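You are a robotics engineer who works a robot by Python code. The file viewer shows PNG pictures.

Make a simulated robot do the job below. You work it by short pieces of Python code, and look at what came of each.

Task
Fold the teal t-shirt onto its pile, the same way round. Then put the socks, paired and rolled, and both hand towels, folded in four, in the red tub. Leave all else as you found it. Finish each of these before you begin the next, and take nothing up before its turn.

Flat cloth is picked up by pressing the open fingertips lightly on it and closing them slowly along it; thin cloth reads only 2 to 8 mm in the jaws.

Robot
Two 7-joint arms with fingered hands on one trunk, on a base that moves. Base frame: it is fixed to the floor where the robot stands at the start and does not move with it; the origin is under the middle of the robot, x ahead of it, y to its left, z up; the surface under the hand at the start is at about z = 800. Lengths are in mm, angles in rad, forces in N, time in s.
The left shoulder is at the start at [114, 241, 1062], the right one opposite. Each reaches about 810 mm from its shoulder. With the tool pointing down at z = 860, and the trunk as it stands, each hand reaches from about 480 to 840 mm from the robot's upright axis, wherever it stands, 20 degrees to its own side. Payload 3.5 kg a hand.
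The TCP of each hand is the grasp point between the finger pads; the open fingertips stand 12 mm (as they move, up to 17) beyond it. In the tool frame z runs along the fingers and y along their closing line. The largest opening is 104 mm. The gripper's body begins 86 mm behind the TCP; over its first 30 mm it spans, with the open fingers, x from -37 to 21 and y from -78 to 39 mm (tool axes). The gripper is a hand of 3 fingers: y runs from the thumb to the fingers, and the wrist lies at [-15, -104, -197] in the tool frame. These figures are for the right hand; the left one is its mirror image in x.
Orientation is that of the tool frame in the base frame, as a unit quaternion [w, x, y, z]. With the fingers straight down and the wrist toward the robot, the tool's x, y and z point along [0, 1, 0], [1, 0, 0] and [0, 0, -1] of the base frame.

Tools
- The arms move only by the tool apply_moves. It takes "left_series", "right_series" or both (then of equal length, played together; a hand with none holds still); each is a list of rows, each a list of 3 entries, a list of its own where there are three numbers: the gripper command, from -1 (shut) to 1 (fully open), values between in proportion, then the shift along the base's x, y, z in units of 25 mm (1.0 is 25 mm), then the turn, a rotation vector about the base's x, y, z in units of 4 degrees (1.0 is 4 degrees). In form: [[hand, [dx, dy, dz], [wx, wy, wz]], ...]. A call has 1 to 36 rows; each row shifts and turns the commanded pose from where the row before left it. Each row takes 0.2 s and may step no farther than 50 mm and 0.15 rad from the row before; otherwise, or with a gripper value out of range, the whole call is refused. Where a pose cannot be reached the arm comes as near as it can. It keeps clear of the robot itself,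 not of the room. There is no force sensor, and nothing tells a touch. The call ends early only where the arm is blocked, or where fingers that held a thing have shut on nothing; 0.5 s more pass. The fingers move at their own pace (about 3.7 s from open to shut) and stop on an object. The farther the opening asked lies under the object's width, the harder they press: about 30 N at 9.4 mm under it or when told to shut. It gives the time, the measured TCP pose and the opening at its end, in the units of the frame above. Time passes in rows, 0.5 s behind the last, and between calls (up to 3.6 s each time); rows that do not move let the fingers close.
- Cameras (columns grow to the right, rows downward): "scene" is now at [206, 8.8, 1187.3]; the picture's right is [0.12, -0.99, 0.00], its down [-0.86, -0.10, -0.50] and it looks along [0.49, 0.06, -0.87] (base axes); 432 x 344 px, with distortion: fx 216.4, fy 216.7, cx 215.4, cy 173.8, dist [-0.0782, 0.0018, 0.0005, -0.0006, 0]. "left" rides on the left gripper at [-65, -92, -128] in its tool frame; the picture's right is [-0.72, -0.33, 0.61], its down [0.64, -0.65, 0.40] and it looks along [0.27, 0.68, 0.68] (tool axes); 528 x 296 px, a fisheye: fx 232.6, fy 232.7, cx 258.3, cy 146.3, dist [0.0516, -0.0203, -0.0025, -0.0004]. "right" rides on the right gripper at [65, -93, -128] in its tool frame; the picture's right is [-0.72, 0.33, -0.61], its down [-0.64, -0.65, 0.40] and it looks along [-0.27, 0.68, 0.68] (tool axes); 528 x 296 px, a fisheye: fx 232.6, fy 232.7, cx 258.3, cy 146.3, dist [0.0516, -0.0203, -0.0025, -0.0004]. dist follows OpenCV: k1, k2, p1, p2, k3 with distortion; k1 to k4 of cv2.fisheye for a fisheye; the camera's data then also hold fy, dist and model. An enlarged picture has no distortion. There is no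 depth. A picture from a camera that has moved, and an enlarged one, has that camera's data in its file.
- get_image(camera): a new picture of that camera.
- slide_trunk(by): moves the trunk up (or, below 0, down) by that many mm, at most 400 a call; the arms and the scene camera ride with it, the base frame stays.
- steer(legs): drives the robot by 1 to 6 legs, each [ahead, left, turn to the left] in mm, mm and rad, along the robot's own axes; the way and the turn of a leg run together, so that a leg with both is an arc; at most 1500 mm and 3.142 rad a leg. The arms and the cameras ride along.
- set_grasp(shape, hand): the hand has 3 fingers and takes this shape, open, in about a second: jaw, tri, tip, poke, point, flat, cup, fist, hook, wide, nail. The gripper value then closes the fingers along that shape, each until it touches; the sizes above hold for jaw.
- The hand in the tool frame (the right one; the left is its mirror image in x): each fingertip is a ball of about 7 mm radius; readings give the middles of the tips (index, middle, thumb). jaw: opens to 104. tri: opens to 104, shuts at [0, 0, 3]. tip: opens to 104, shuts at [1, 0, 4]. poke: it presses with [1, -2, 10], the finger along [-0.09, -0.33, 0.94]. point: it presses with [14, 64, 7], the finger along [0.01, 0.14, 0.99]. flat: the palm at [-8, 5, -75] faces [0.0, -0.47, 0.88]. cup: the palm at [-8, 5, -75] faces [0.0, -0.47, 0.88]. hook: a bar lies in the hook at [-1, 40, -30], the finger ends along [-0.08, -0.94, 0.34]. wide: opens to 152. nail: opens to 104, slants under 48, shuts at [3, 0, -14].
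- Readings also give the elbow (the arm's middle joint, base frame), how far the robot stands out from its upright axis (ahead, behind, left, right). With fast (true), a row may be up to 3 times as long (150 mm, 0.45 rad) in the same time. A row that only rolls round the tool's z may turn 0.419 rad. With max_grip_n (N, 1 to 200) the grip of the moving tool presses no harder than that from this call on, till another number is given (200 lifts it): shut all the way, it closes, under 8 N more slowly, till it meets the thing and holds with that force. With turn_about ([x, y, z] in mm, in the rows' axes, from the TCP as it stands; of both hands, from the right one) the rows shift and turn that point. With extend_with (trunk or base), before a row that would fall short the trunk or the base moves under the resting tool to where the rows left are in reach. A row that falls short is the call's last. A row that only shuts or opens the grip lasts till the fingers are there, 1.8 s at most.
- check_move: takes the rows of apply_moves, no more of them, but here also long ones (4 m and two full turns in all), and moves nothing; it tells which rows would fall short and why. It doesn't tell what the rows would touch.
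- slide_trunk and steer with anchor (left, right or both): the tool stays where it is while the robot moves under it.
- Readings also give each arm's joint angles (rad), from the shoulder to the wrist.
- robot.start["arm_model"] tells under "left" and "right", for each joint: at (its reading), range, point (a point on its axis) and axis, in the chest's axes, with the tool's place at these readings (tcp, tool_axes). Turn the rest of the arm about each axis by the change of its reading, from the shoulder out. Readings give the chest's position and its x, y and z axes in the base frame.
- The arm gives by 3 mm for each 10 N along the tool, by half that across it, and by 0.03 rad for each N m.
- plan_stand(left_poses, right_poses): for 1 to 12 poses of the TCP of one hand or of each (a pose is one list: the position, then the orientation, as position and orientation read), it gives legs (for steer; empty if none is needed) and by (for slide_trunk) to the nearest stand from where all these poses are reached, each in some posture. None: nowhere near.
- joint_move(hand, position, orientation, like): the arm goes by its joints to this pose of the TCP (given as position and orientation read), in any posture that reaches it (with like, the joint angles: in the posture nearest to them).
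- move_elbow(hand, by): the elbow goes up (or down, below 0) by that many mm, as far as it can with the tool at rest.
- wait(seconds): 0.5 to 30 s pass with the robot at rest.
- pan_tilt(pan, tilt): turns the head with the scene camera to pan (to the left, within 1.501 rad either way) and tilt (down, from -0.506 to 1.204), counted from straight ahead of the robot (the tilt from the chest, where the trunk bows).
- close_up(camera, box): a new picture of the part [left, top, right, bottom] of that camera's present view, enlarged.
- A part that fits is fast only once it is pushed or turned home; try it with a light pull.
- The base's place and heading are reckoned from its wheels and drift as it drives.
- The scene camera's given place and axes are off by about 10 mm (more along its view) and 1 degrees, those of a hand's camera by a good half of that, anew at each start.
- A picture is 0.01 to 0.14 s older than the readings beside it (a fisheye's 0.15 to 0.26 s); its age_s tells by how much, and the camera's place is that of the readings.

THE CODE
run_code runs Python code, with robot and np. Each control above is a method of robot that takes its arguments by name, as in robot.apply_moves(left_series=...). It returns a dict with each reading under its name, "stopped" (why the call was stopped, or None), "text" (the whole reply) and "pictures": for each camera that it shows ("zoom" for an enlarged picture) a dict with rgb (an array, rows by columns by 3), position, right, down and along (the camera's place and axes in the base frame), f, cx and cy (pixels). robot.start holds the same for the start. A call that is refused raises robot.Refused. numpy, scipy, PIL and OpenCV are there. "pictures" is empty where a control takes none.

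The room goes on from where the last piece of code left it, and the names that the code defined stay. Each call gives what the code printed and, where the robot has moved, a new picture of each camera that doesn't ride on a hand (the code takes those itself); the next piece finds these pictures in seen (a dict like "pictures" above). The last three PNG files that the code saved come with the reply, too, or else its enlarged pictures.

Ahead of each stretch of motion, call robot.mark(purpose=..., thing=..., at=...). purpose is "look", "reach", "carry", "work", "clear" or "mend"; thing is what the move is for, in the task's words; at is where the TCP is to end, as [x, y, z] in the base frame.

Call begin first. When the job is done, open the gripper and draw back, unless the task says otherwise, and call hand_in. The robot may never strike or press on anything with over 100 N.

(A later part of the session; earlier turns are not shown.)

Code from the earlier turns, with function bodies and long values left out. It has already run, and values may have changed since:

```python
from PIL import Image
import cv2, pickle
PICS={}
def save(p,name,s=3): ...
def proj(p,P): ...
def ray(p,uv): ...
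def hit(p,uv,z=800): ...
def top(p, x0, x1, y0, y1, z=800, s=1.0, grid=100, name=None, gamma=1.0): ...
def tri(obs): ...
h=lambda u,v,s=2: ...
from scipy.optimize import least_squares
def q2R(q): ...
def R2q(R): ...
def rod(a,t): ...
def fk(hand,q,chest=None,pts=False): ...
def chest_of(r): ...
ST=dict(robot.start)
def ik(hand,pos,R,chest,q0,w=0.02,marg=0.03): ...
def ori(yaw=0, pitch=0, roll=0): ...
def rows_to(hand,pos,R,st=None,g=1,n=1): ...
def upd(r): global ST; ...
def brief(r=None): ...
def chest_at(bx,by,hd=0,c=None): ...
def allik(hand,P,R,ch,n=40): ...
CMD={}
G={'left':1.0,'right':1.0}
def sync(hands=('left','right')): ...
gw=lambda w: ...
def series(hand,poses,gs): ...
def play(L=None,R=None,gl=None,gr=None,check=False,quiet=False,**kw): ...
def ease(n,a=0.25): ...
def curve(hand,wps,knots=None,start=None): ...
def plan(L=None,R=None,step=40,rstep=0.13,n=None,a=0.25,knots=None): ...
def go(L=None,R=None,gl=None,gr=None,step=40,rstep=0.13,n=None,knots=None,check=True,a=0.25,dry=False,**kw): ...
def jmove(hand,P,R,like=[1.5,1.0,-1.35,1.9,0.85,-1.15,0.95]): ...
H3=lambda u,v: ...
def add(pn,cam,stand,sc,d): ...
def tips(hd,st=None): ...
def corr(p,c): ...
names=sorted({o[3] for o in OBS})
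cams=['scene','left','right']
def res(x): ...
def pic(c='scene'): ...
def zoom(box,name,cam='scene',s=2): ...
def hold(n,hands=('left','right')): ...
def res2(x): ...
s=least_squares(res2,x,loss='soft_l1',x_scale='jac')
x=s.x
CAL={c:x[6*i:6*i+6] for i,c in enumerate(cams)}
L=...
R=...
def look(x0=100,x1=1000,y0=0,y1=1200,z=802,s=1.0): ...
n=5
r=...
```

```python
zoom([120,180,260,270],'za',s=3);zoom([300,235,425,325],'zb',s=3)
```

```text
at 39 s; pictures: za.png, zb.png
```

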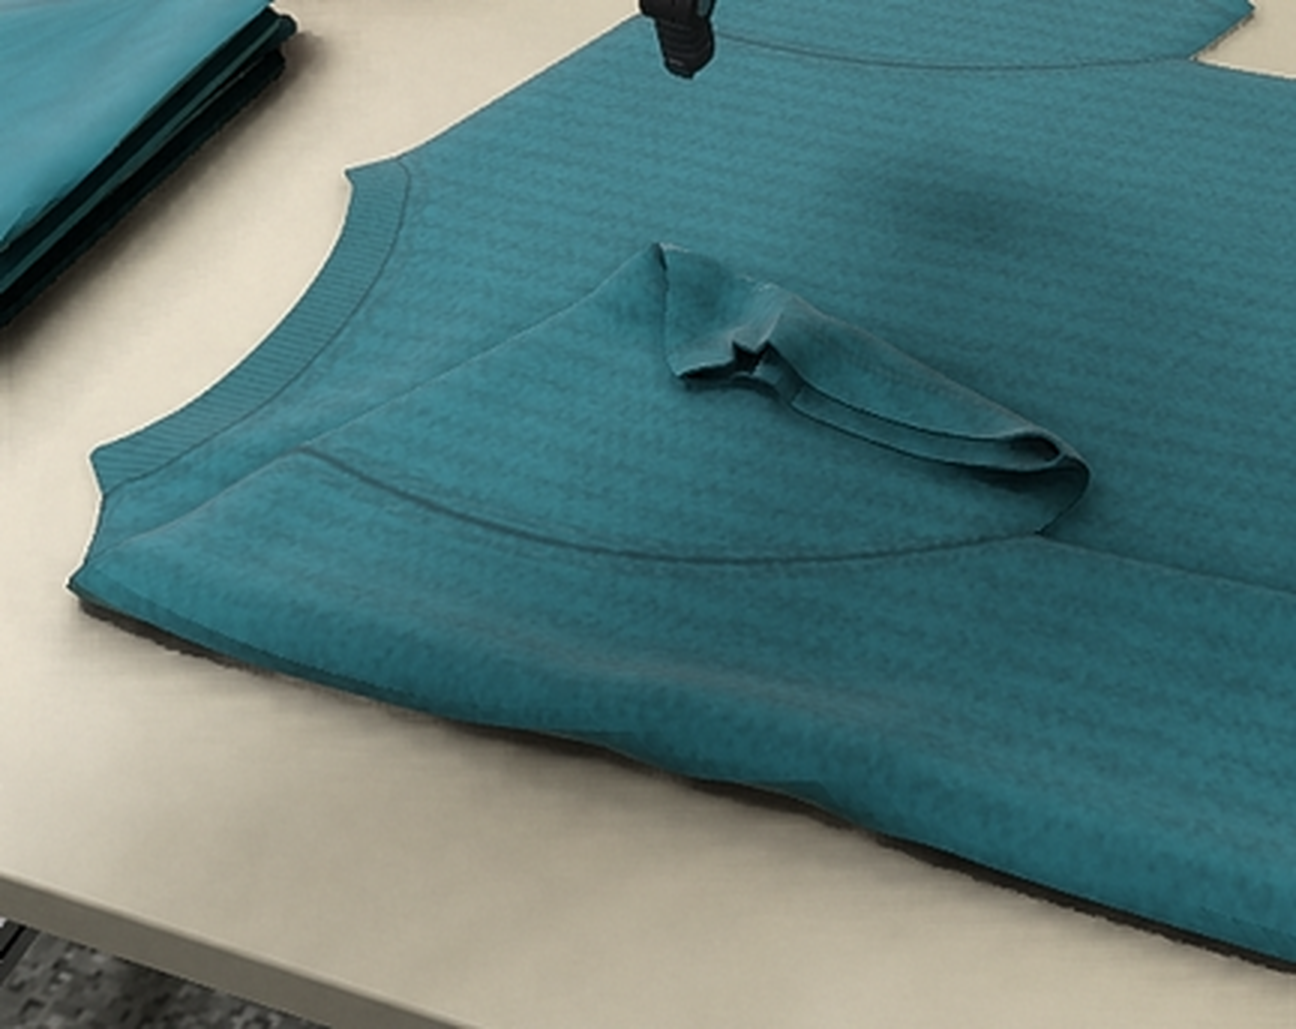

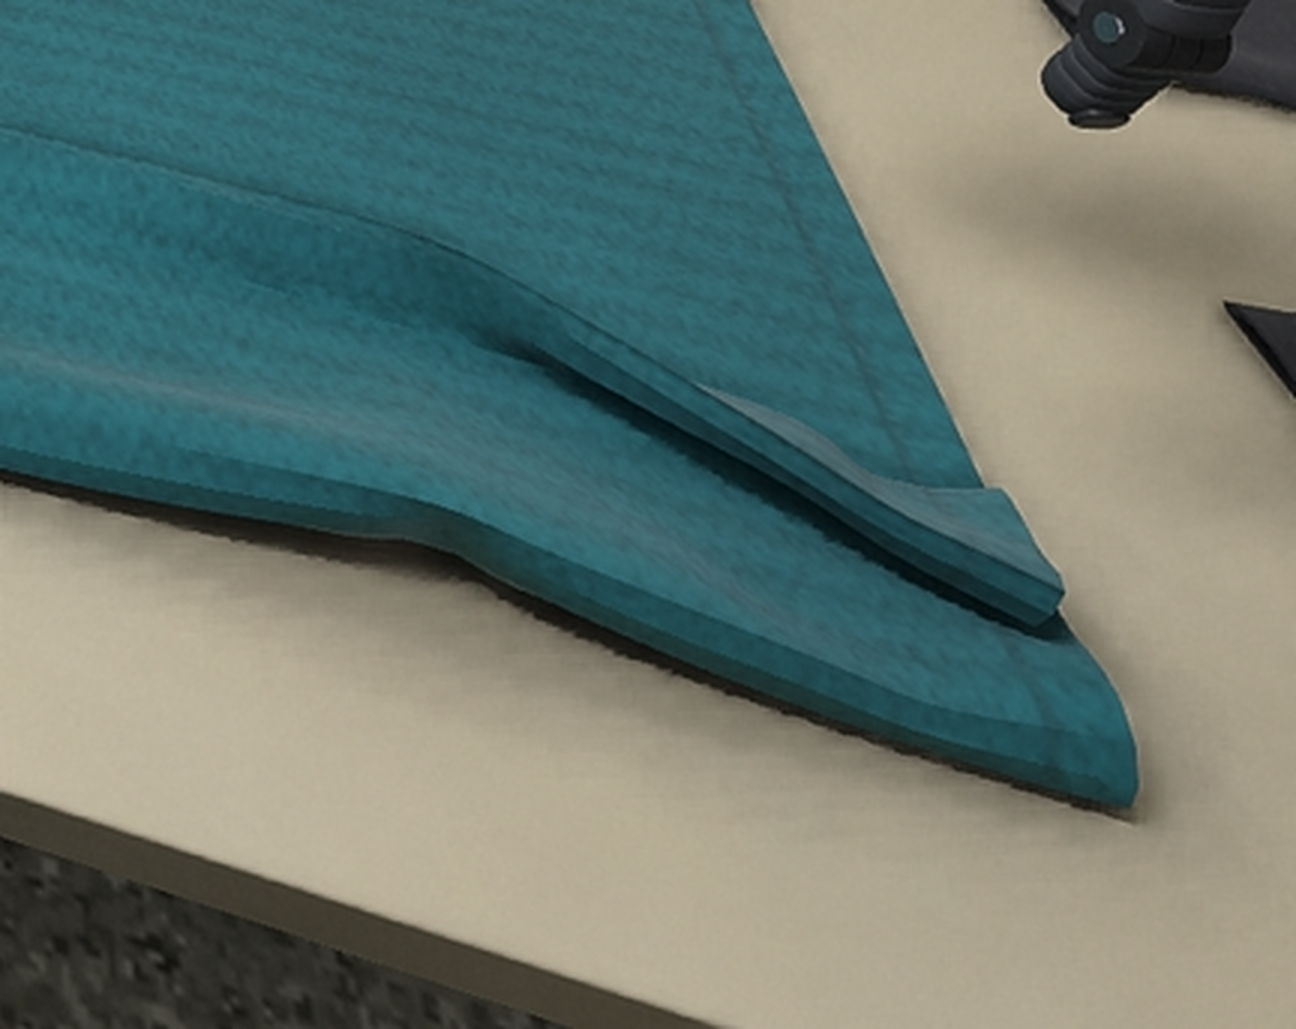

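```python
hl=lambda u,v:h(u,v,1.7)
hr=lambda u,v:h(u-898,v,1.7)
print(tri([(PICS['za'],H3(680,376)),(PICS['l'],hl(598,465))]))
print(tri([(PICS['za'],H3(1060,452)),(PICS['l'],hl(793,330))]))
print(tri([(PICS['za'],H3(658,244)),(PICS['l'],hl(518,422))]))
print(tri([(PICS['za'],H3(1040,535)),(PICS['l'],hl(801,358))]))
print(tri([(PICS['zb'],H3(1050,610)),(PICS['r'],hr(1185,478))]))
print(hit(PICS['zb'],[H3(1050,610),H3(800,480),H3(600,345),H3(1000,490)],828).round())
print(hit(PICS['r'],[hr(1185,478),hr(1130,400),hr(1090,320),hr(1228,440)],828).round())
zoom([260,170,400,296],'zr',cam='right',s=2);zoom([100,130,260,296],'zr2',cam='right',s=2);zoom([280,160,490,296],'zl',cam='left',s=2)
```

```text
(array([430.9, 747.1, 811.5]), array([0.5, 0.5]))
(array([423.6, 621.4, 824.4]), array([0., 0.]))
(array([475.9, 773.5, 824.2]), array([0.6, 0.6]))
(array([409.7, 622.3, 803.4]), array([0.5, 0.5]))
(array([326.1, 226.1, 822.4]), array([1.6, 1.6]))
[[322. 229. 828.]
 [339. 272. 828.]
 [364. 307. 828.]
 [351. 227. 828.]]
[[328. 229. 828.]
 [348. 279. 828.]
 [370. 322. 828.]
 [360. 219. 828.]]
at 39 s; pictures: zr.png, zr2.png, zl.png
```

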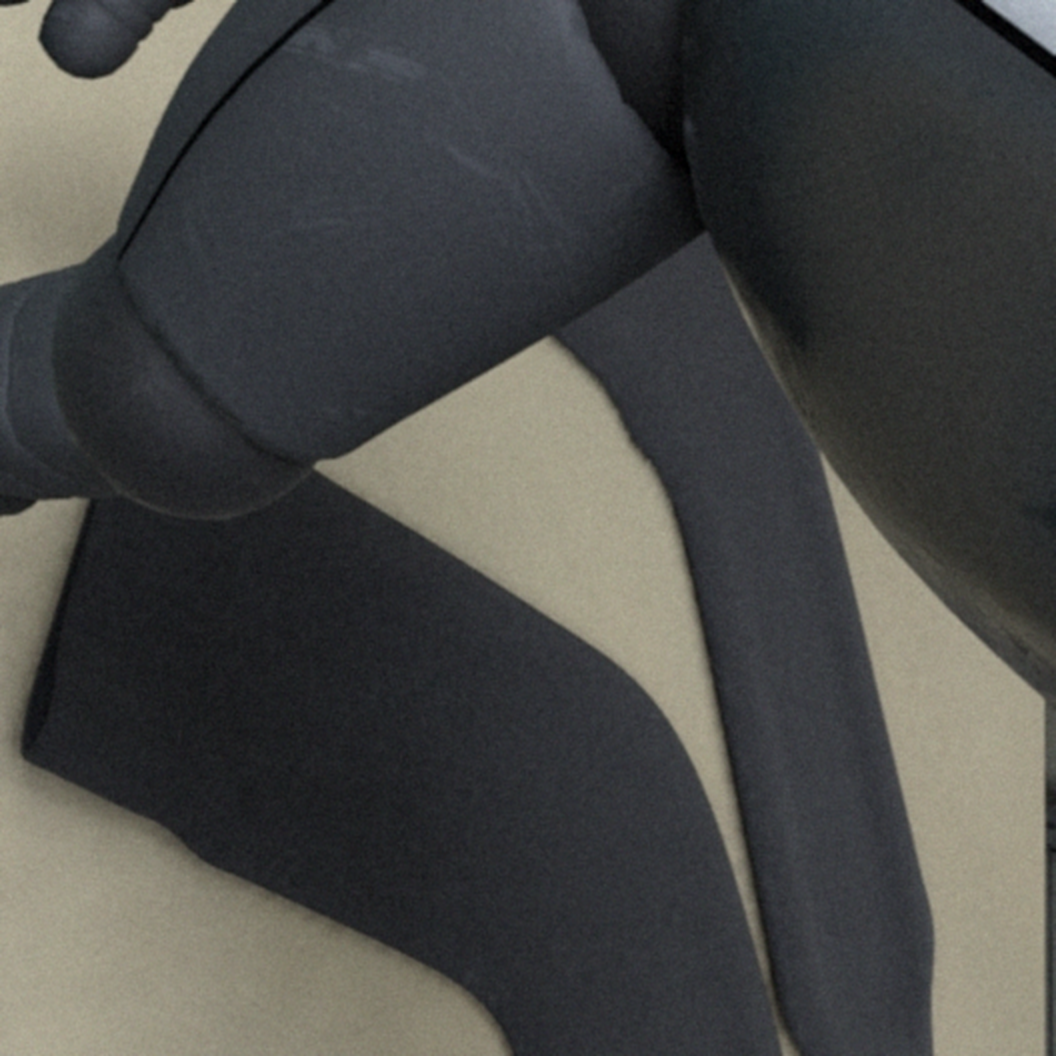

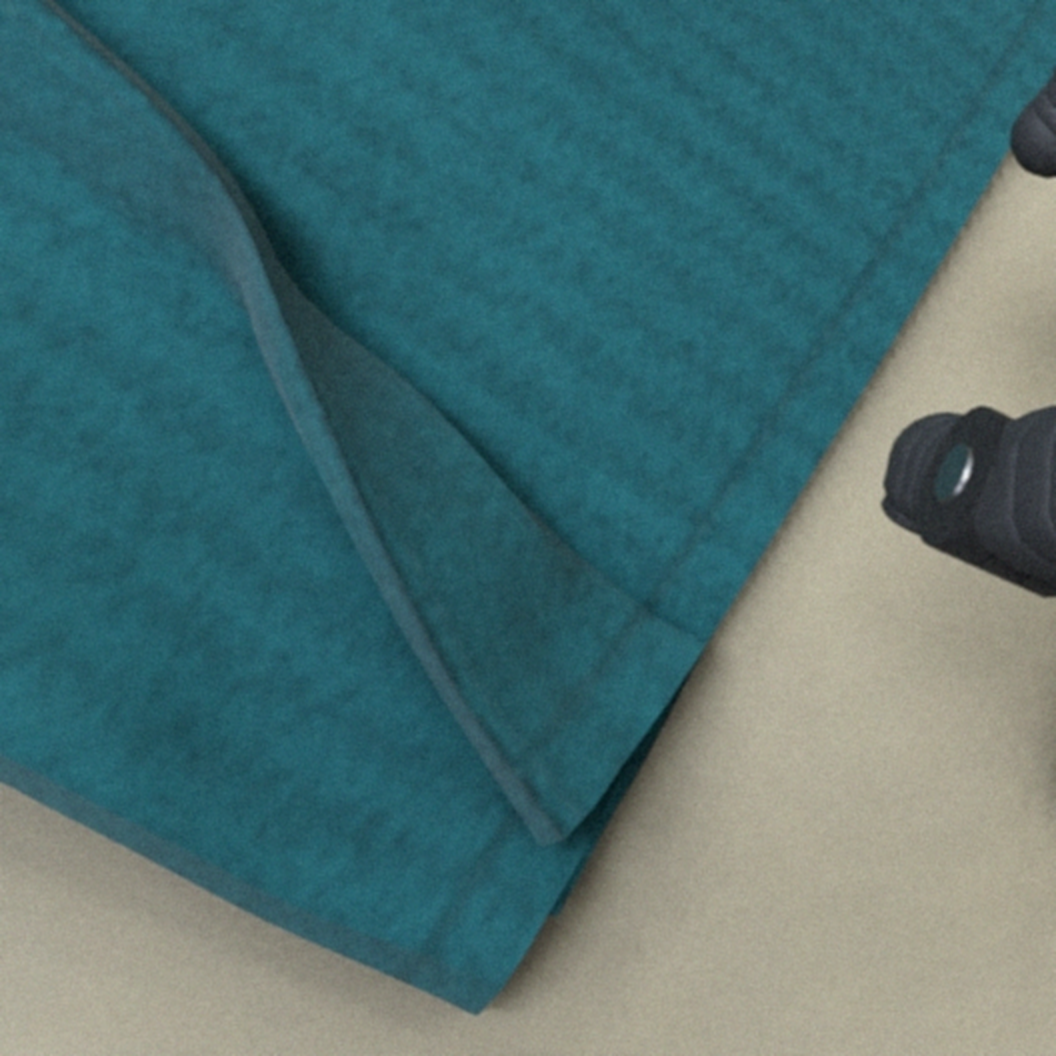

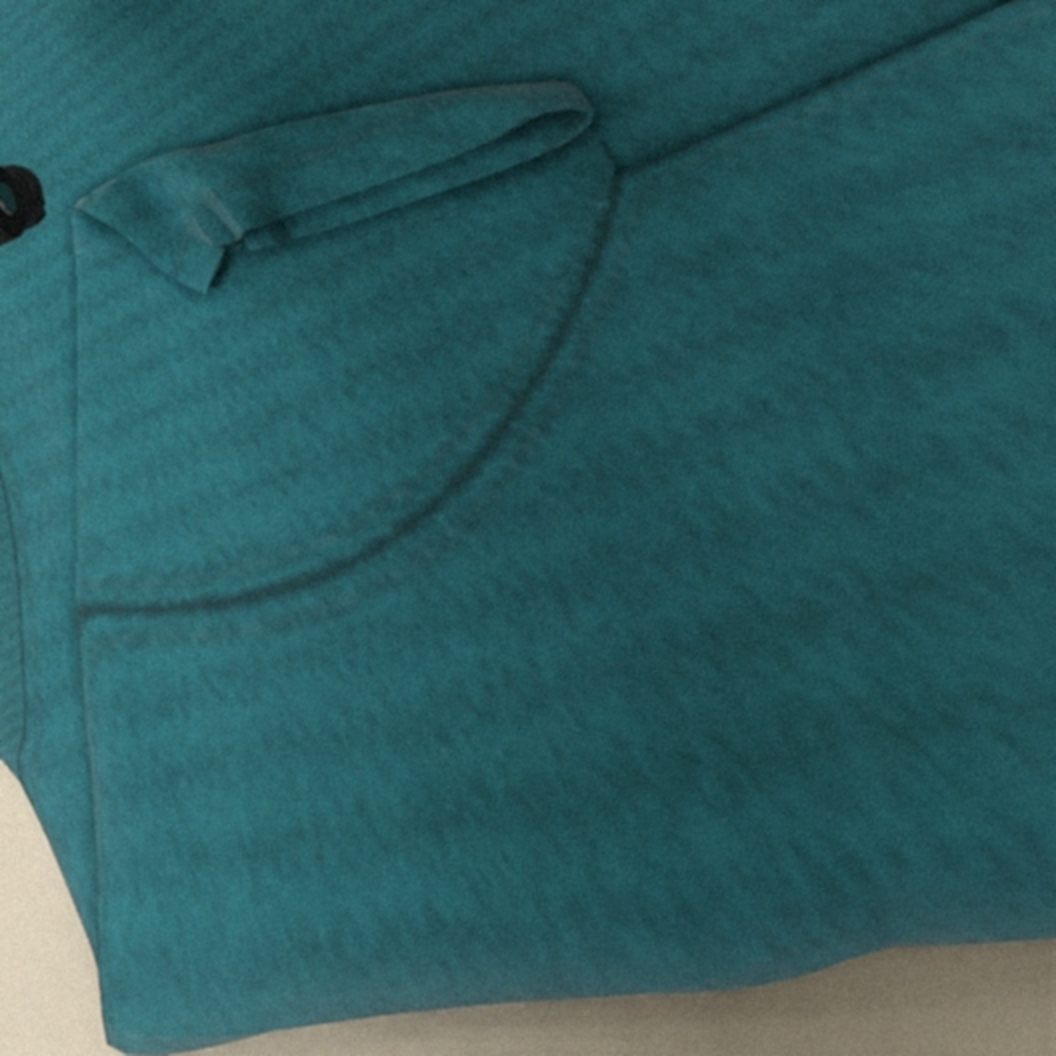

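```python
robot.mark(purpose='work',thing='teal t-shirt',at=[505,712,826])
L=[([392,715,862],ori(0,-8)),([376,712,824],ori(0,-8)),([420,712,824],ori(0,-8)),([465,712,825],ori(0,-8)),([508,712,827],ori(0,-8))]
R=[([305,250,868],ori(0,-18)),([286,252,838],ori(0,-18)),([320,252,833],ori(0,-18)),([355,252,831],ori(0,-18)),([392,252,831],ori(0,-18))]
r=go(L,R,step=26,knots=[0,0.25,0.45,0.63,0.82,1])
look();zoom([120,170,260,260],'za',s=2);zoom([300,235,425,325],'zb',s=2)
```

```text
CHECK: every row is in reach
   left err [ 0.1 -0.2 -0.2] w 55.0 tips [[-5.7, 35.7, 4.1], [11.0, 35.5, 3.3], [0.4, -36.4, 3.2]]
   right err [0.1 0.1 1.4] w 45.5 tips [[5.1, 30.2, 3.7], [-11.0, 29.1, 3.9], [-0.1, -30.7, 3.2]]
at 45 s; pictures: scene, t.png, za.png, zb.png
```

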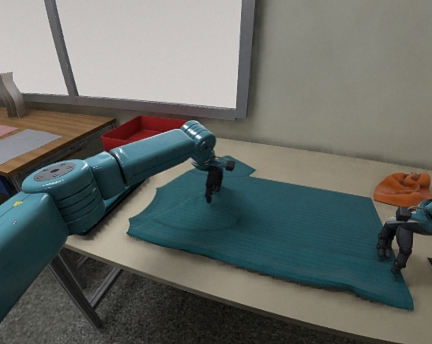

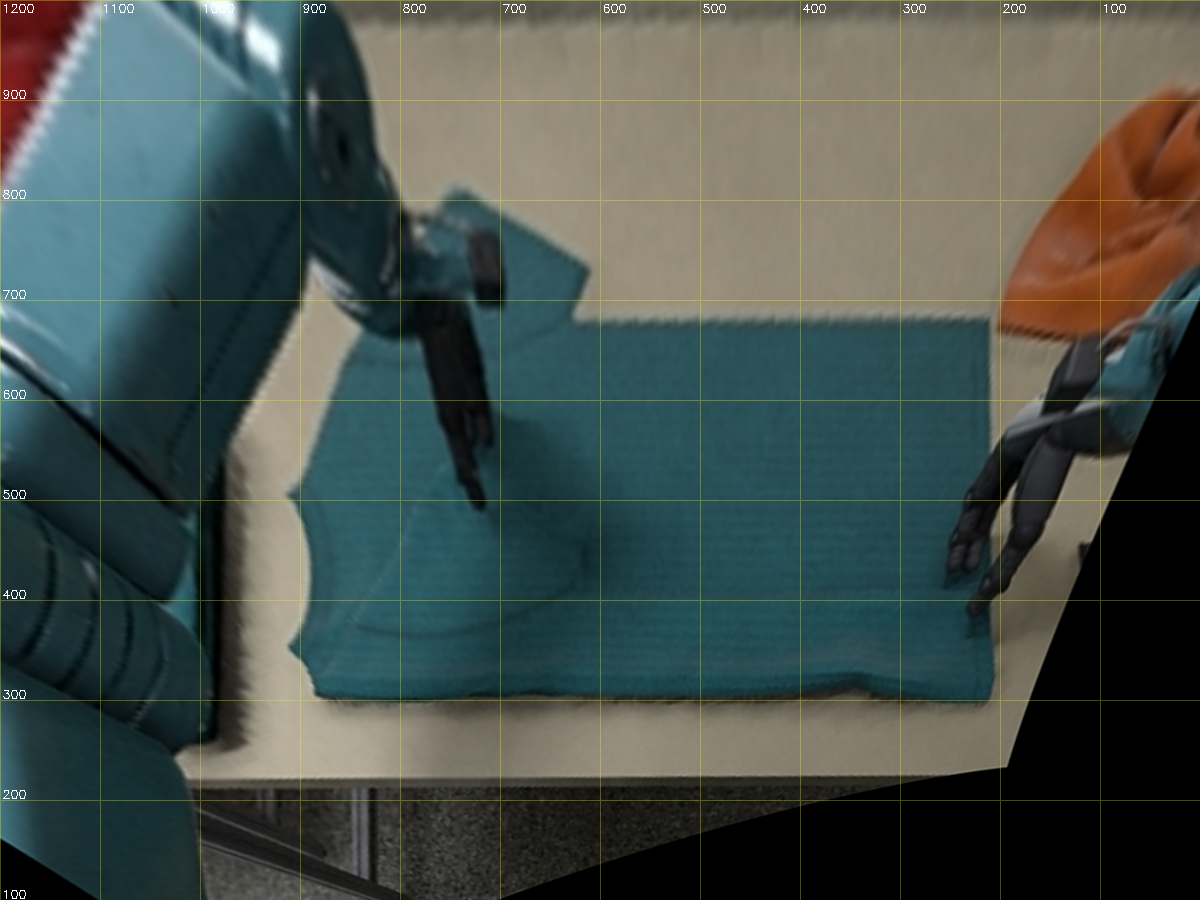

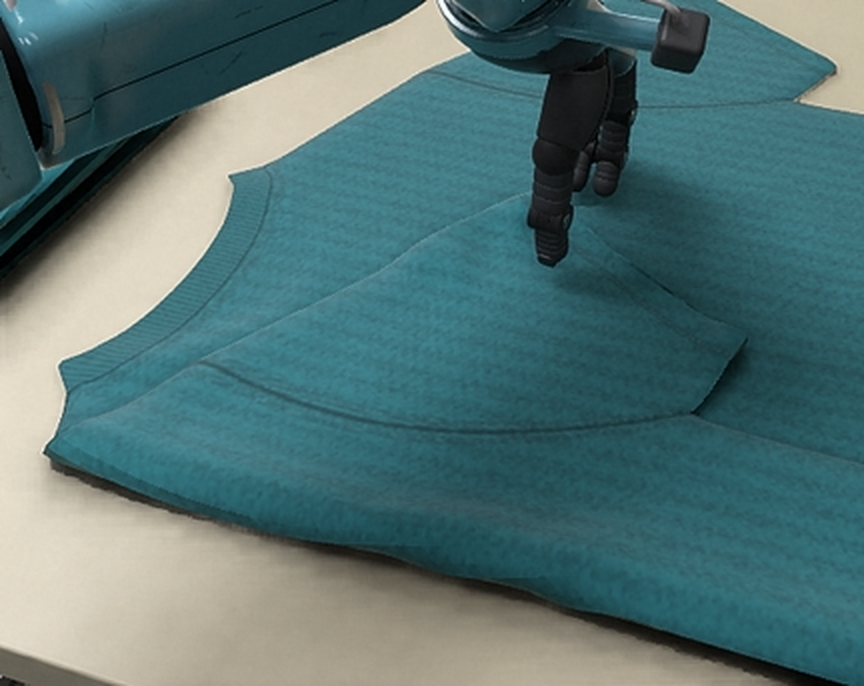

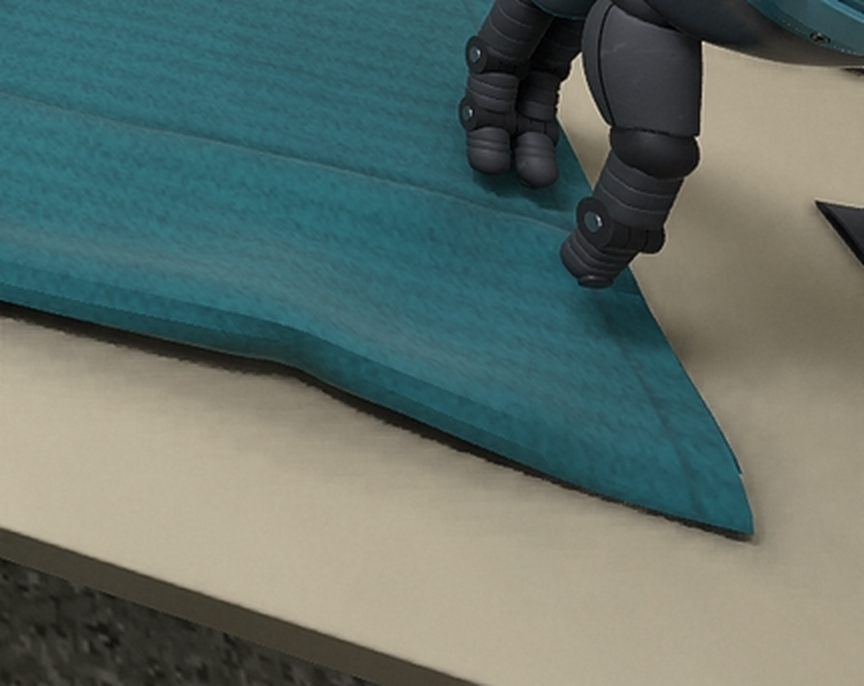

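```python
robot.mark(purpose='reach',thing='teal t-shirt',at=[761,737,812])
r=go([([520,737,862],ori(0,2))],[([412,240,862],ori(0,1.5))],step=25)
r=upd(robot.steer(legs=[[225,0,0]]));sync();brief(r)
r=upd(robot.pan_tilt(pan=0.0,tilt=0.85))
look()
a=top(PICS['l'],550,900,550,900,s=1.6,z=802,grid=50);b=top(PICS['r'],450,800,100,450,s=1.6,z=802,grid=50)
Image.fromarray(np.hstack([a,b])).save('tt.png')
```

```text
CHECK: every row is in reach
   left err [-0.2 -0.3  0.4] w 55.0 tips [[-5.7, 35.7, 4.1], [11.0, 35.5, 3.3], [0.4, -36.4, 3.2]]
   right err [0.8 0.3 1.1] w 45.5 tips [[5.1, 30.2, 3.7], [-11.0, 29.1, 3.9], [-0.1, -30.7, 3.2]]
t 47.8 stopped None base [-9.2, 518.8, 0.005] chest [86.4, 518.7, 1066.9] trunk [-161.0, 593.0]
  left [741.2, 737.9, 861.8] [0.012, 0.705, 0.709, 0.012] w 55.0 q [1.778, 0.503, -1.473, 1.093, 1.079, -1.054, 0.691] elb [381.0, 881.0, 1048.0]
  right [634.5, 241.4, 862.8] [0.009, 0.706, 0.708, 0.007] w 45.5 q [1.597, 0.925, -1.25, 1.721, 0.97, -1.237, 0.813] elb [307.0, 55.0, 1021.0]
at 49 s; pictures: scene, s.png, t.png, tt.png
```

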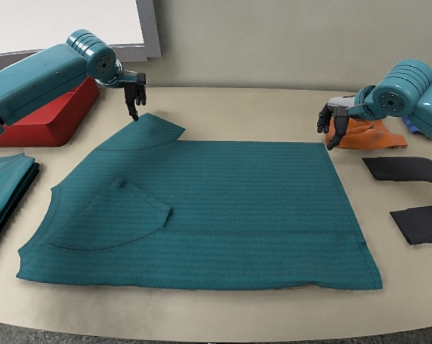

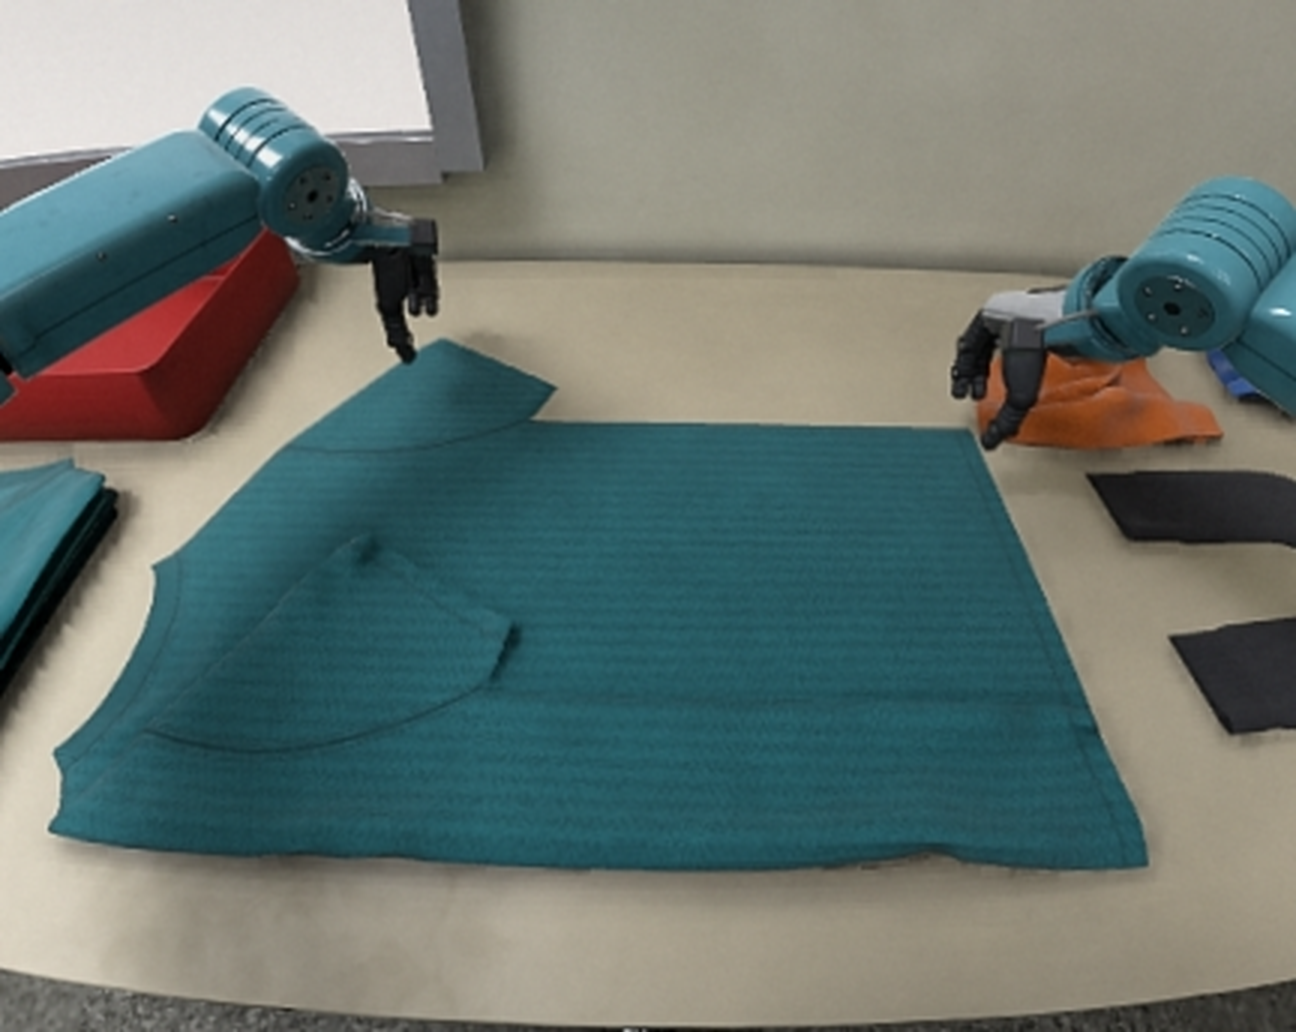

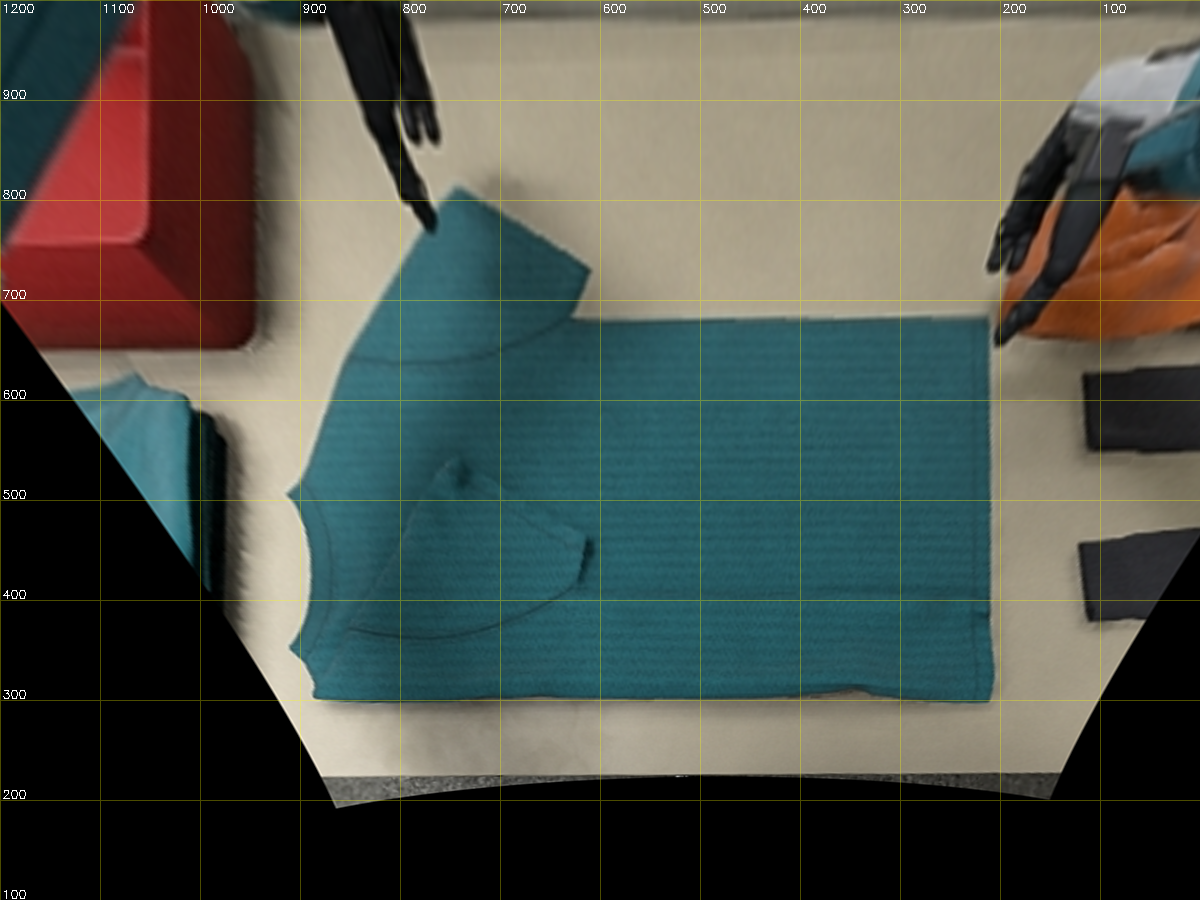

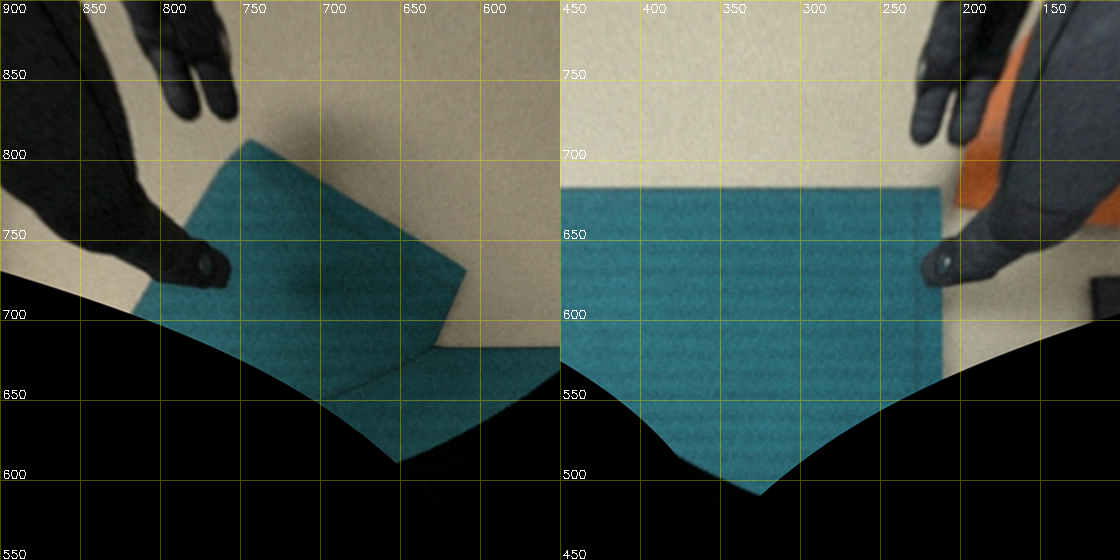

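```python
def pinch(tg,n=9,keep='thumb',tail=3,**kw):
    # tg: dict hand -> fraction of half opening by which the TCP follows toward the thumb (+1), fingers (-1)
    S={};Gs={}
    for hd,f in tg.items():
        p,R=CMD[hd];w=ST[hd+'_grip_width'];yax=R.apply([0,1,0]);yax[2]=0;yax/=np.linalg.norm(yax)
        k=np.r_[np.linspace(0,1,n+1)[1:],np.ones(tail)]
        kk=np.r_[0,k[:-1]]
        S[hd]=[(p-yax*f*(w-6)/2*a,R) for a in kk];Gs[hd]=[G[hd]+(-1-G[hd])*a for a in k]
    return play(S.get('left'),S.get('right'),Gs.get('left'),Gs.get('right'),**kw)
r=go([[760,738,835],([763,738,810.5],ori(0,1.2))],[[645,240,835],([646,240,810.5],ori(0,1.2))],step=18)
r=pinch({'left':1,'right':1})
look()
```

```text
CHECK: every row is in reach
   left err [-0.  -0.4  3.2] w 55.5 tips [[-5.7, 35.7, 4.1], [11.0, 35.5, 3.3], [0.4, -36.4, 3.2]]
   right err [0.7 0.1 4.1] w 46.0 tips [[5.1, 30.2, 3.7], [-11.0, 29.1, 3.9], [-0.1, -30.7, 3.2]]
   left err [-0.2  0.   2.6] w 4.5 tips [[-7.1, 9.6, 3.8], [12.4, 7.0, 1.7], [0.1, -4.1, -0.4]]
   right err [ 1.  -0.2  2.9] w 5.5 tips [[7.0, 10.3, 2.1], [-10.9, 6.8, 3.2], [1.5, -2.5, -0.1]]
at 53 s; pictures: scene, lr.png, s.png, t.png
```

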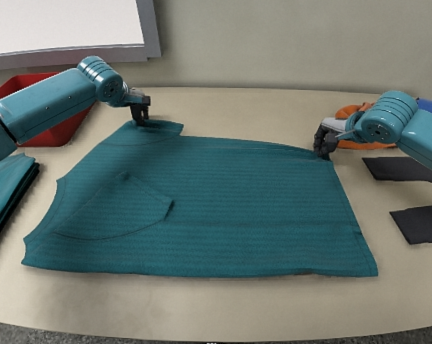

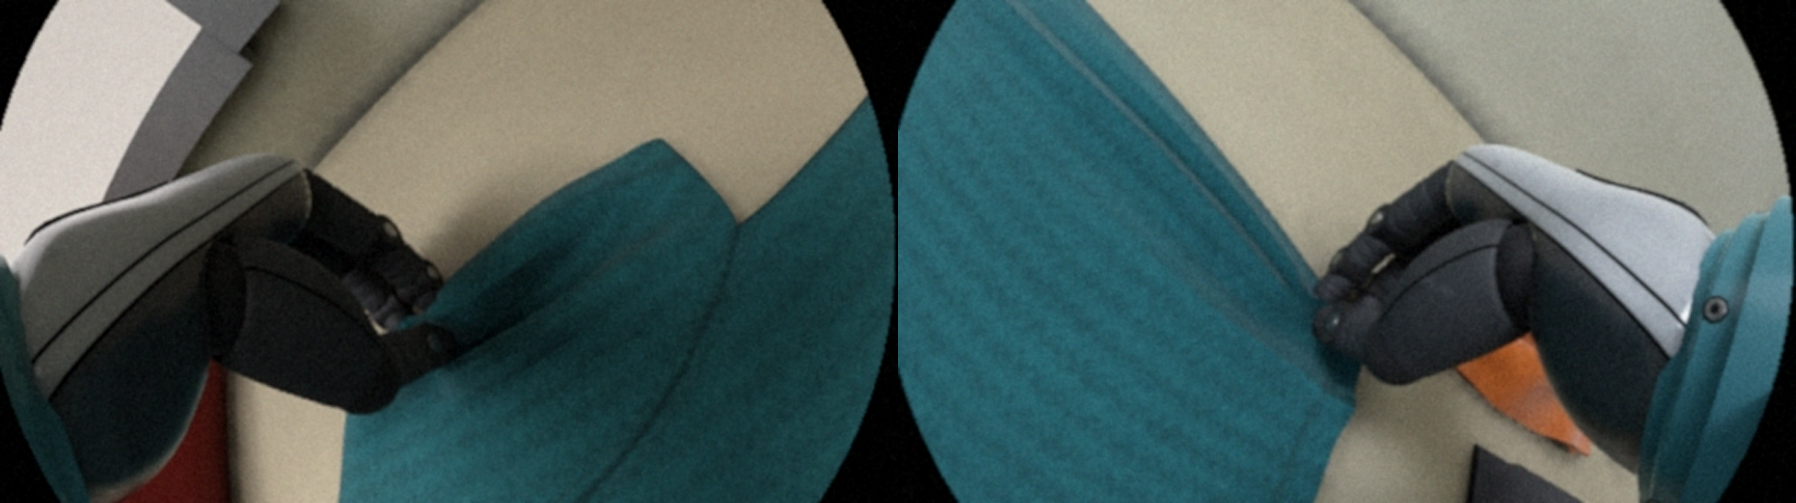

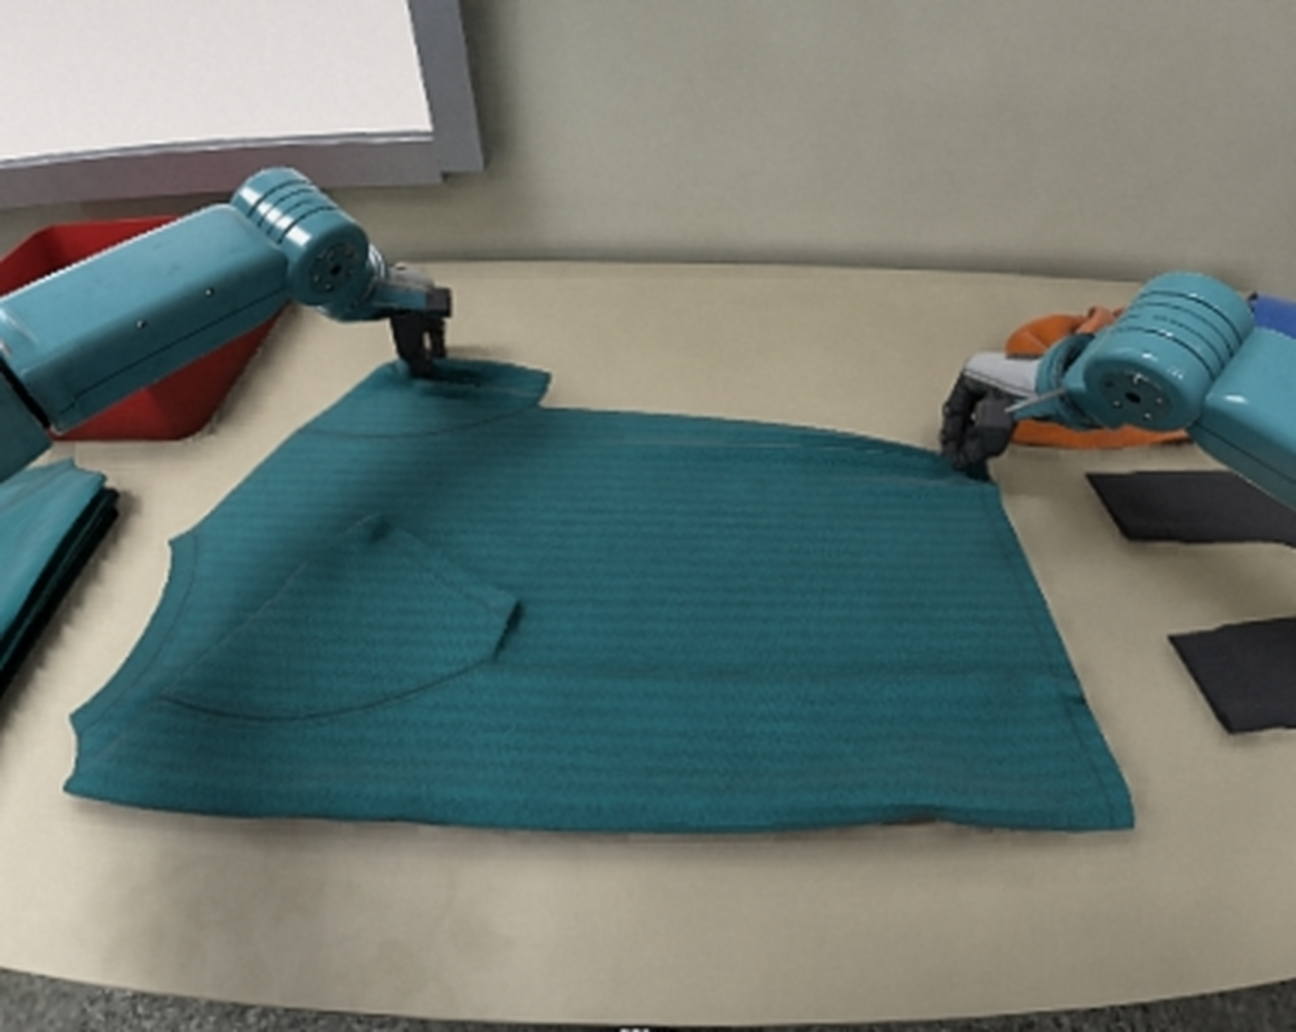

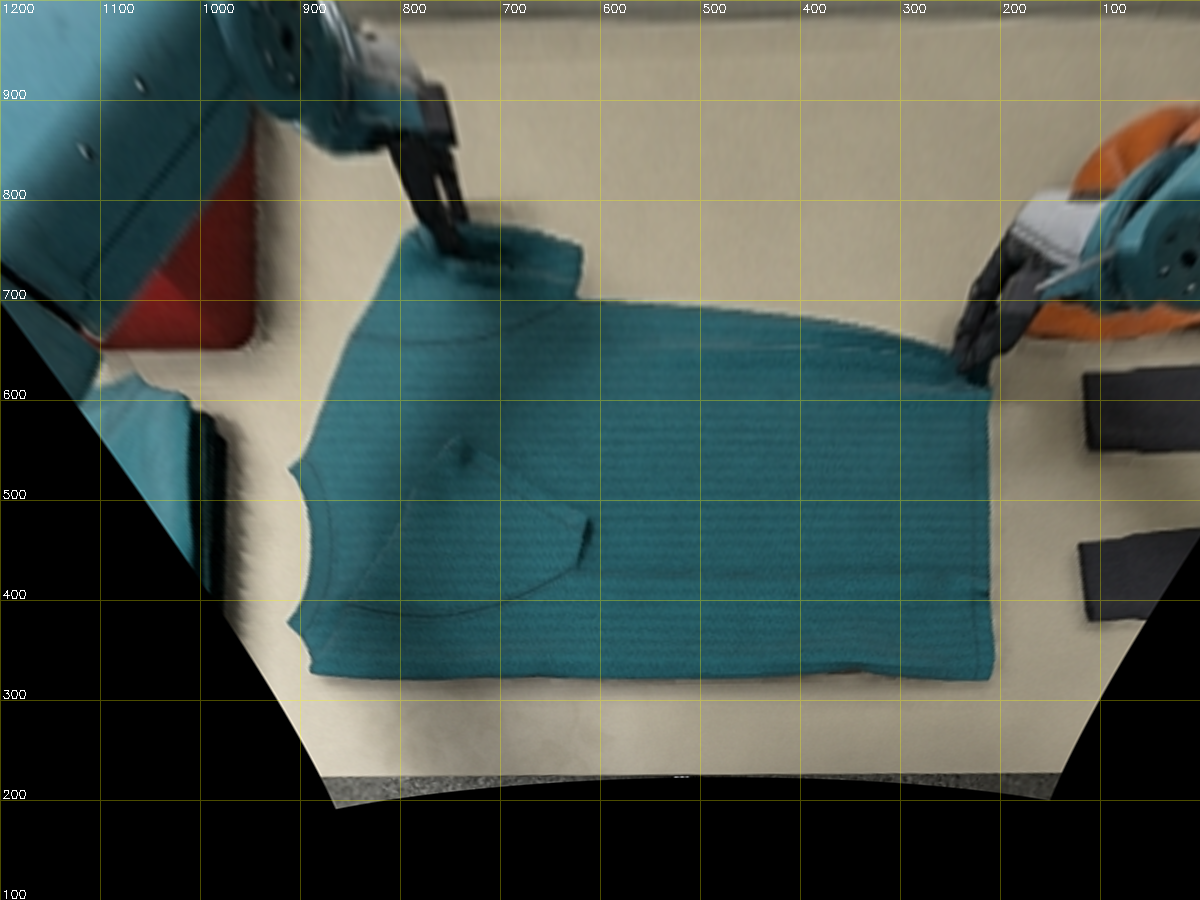

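```python
robot.mark(purpose='work',thing='teal t-shirt',at=[455,738,836])
L=[([728,738,850],ori(0,5)),([690,740,905],ori(0,12)),([640,742,932],ori(0,15)),([585,742,938],ori(0,15)),([530,742,918],ori(0,8)),([485,742,878],ori(0,-2))]
R=[([622,239,828],ori(0,5)),([615,237,840],ori(0,12)),([604,235,848],ori(0,20)),([592,234,852],ori(0,26)),([580,234,850],ori(0,30)),([568,235,846],ori(0,32))]
r=go(L,R,step=35,knots=np.linspace(0,1,7));brief(r)
look()
```

```text
CHECK: every row is in reach
   left err [ 0.2 -0.1 -0.2] w 3.5 tips [[-7.1, 9.6, 3.8], [10.8, 6.1, 2.5], [0.2, -3.5, 0.3]]
   right err [0.4 0.  0.2] w 0.5 tips [[5.1, 9.4, 3.9], [-12.4, 5.2, 2.9], [1.3, -3.5, 1.3]]
t 57.2 stopped None base [-9.0, 518.0, 0.006] chest [86.9, 518.7, 1066.7] trunk [-161.0, 593.0]
  left [485.2, 741.9, 877.8] [-0.012, 0.705, 0.709, -0.012] w 3.5 q [1.791, 1.07, -1.447, 2.327, 1.028, -1.456, 1.269] elb [274.0, 1011.0, 1057.0]
  right [568.4, 235.0, 846.2] [0.194, 0.681, 0.678, 0.196] w 0.5 q [1.18, 1.264, -1.246, 2.288, 0.019, -1.019, 1.47] elb [207.0, -0.0, 997.0]
at 57 s; pictures: scene, lr.png, s.png, t.png
```

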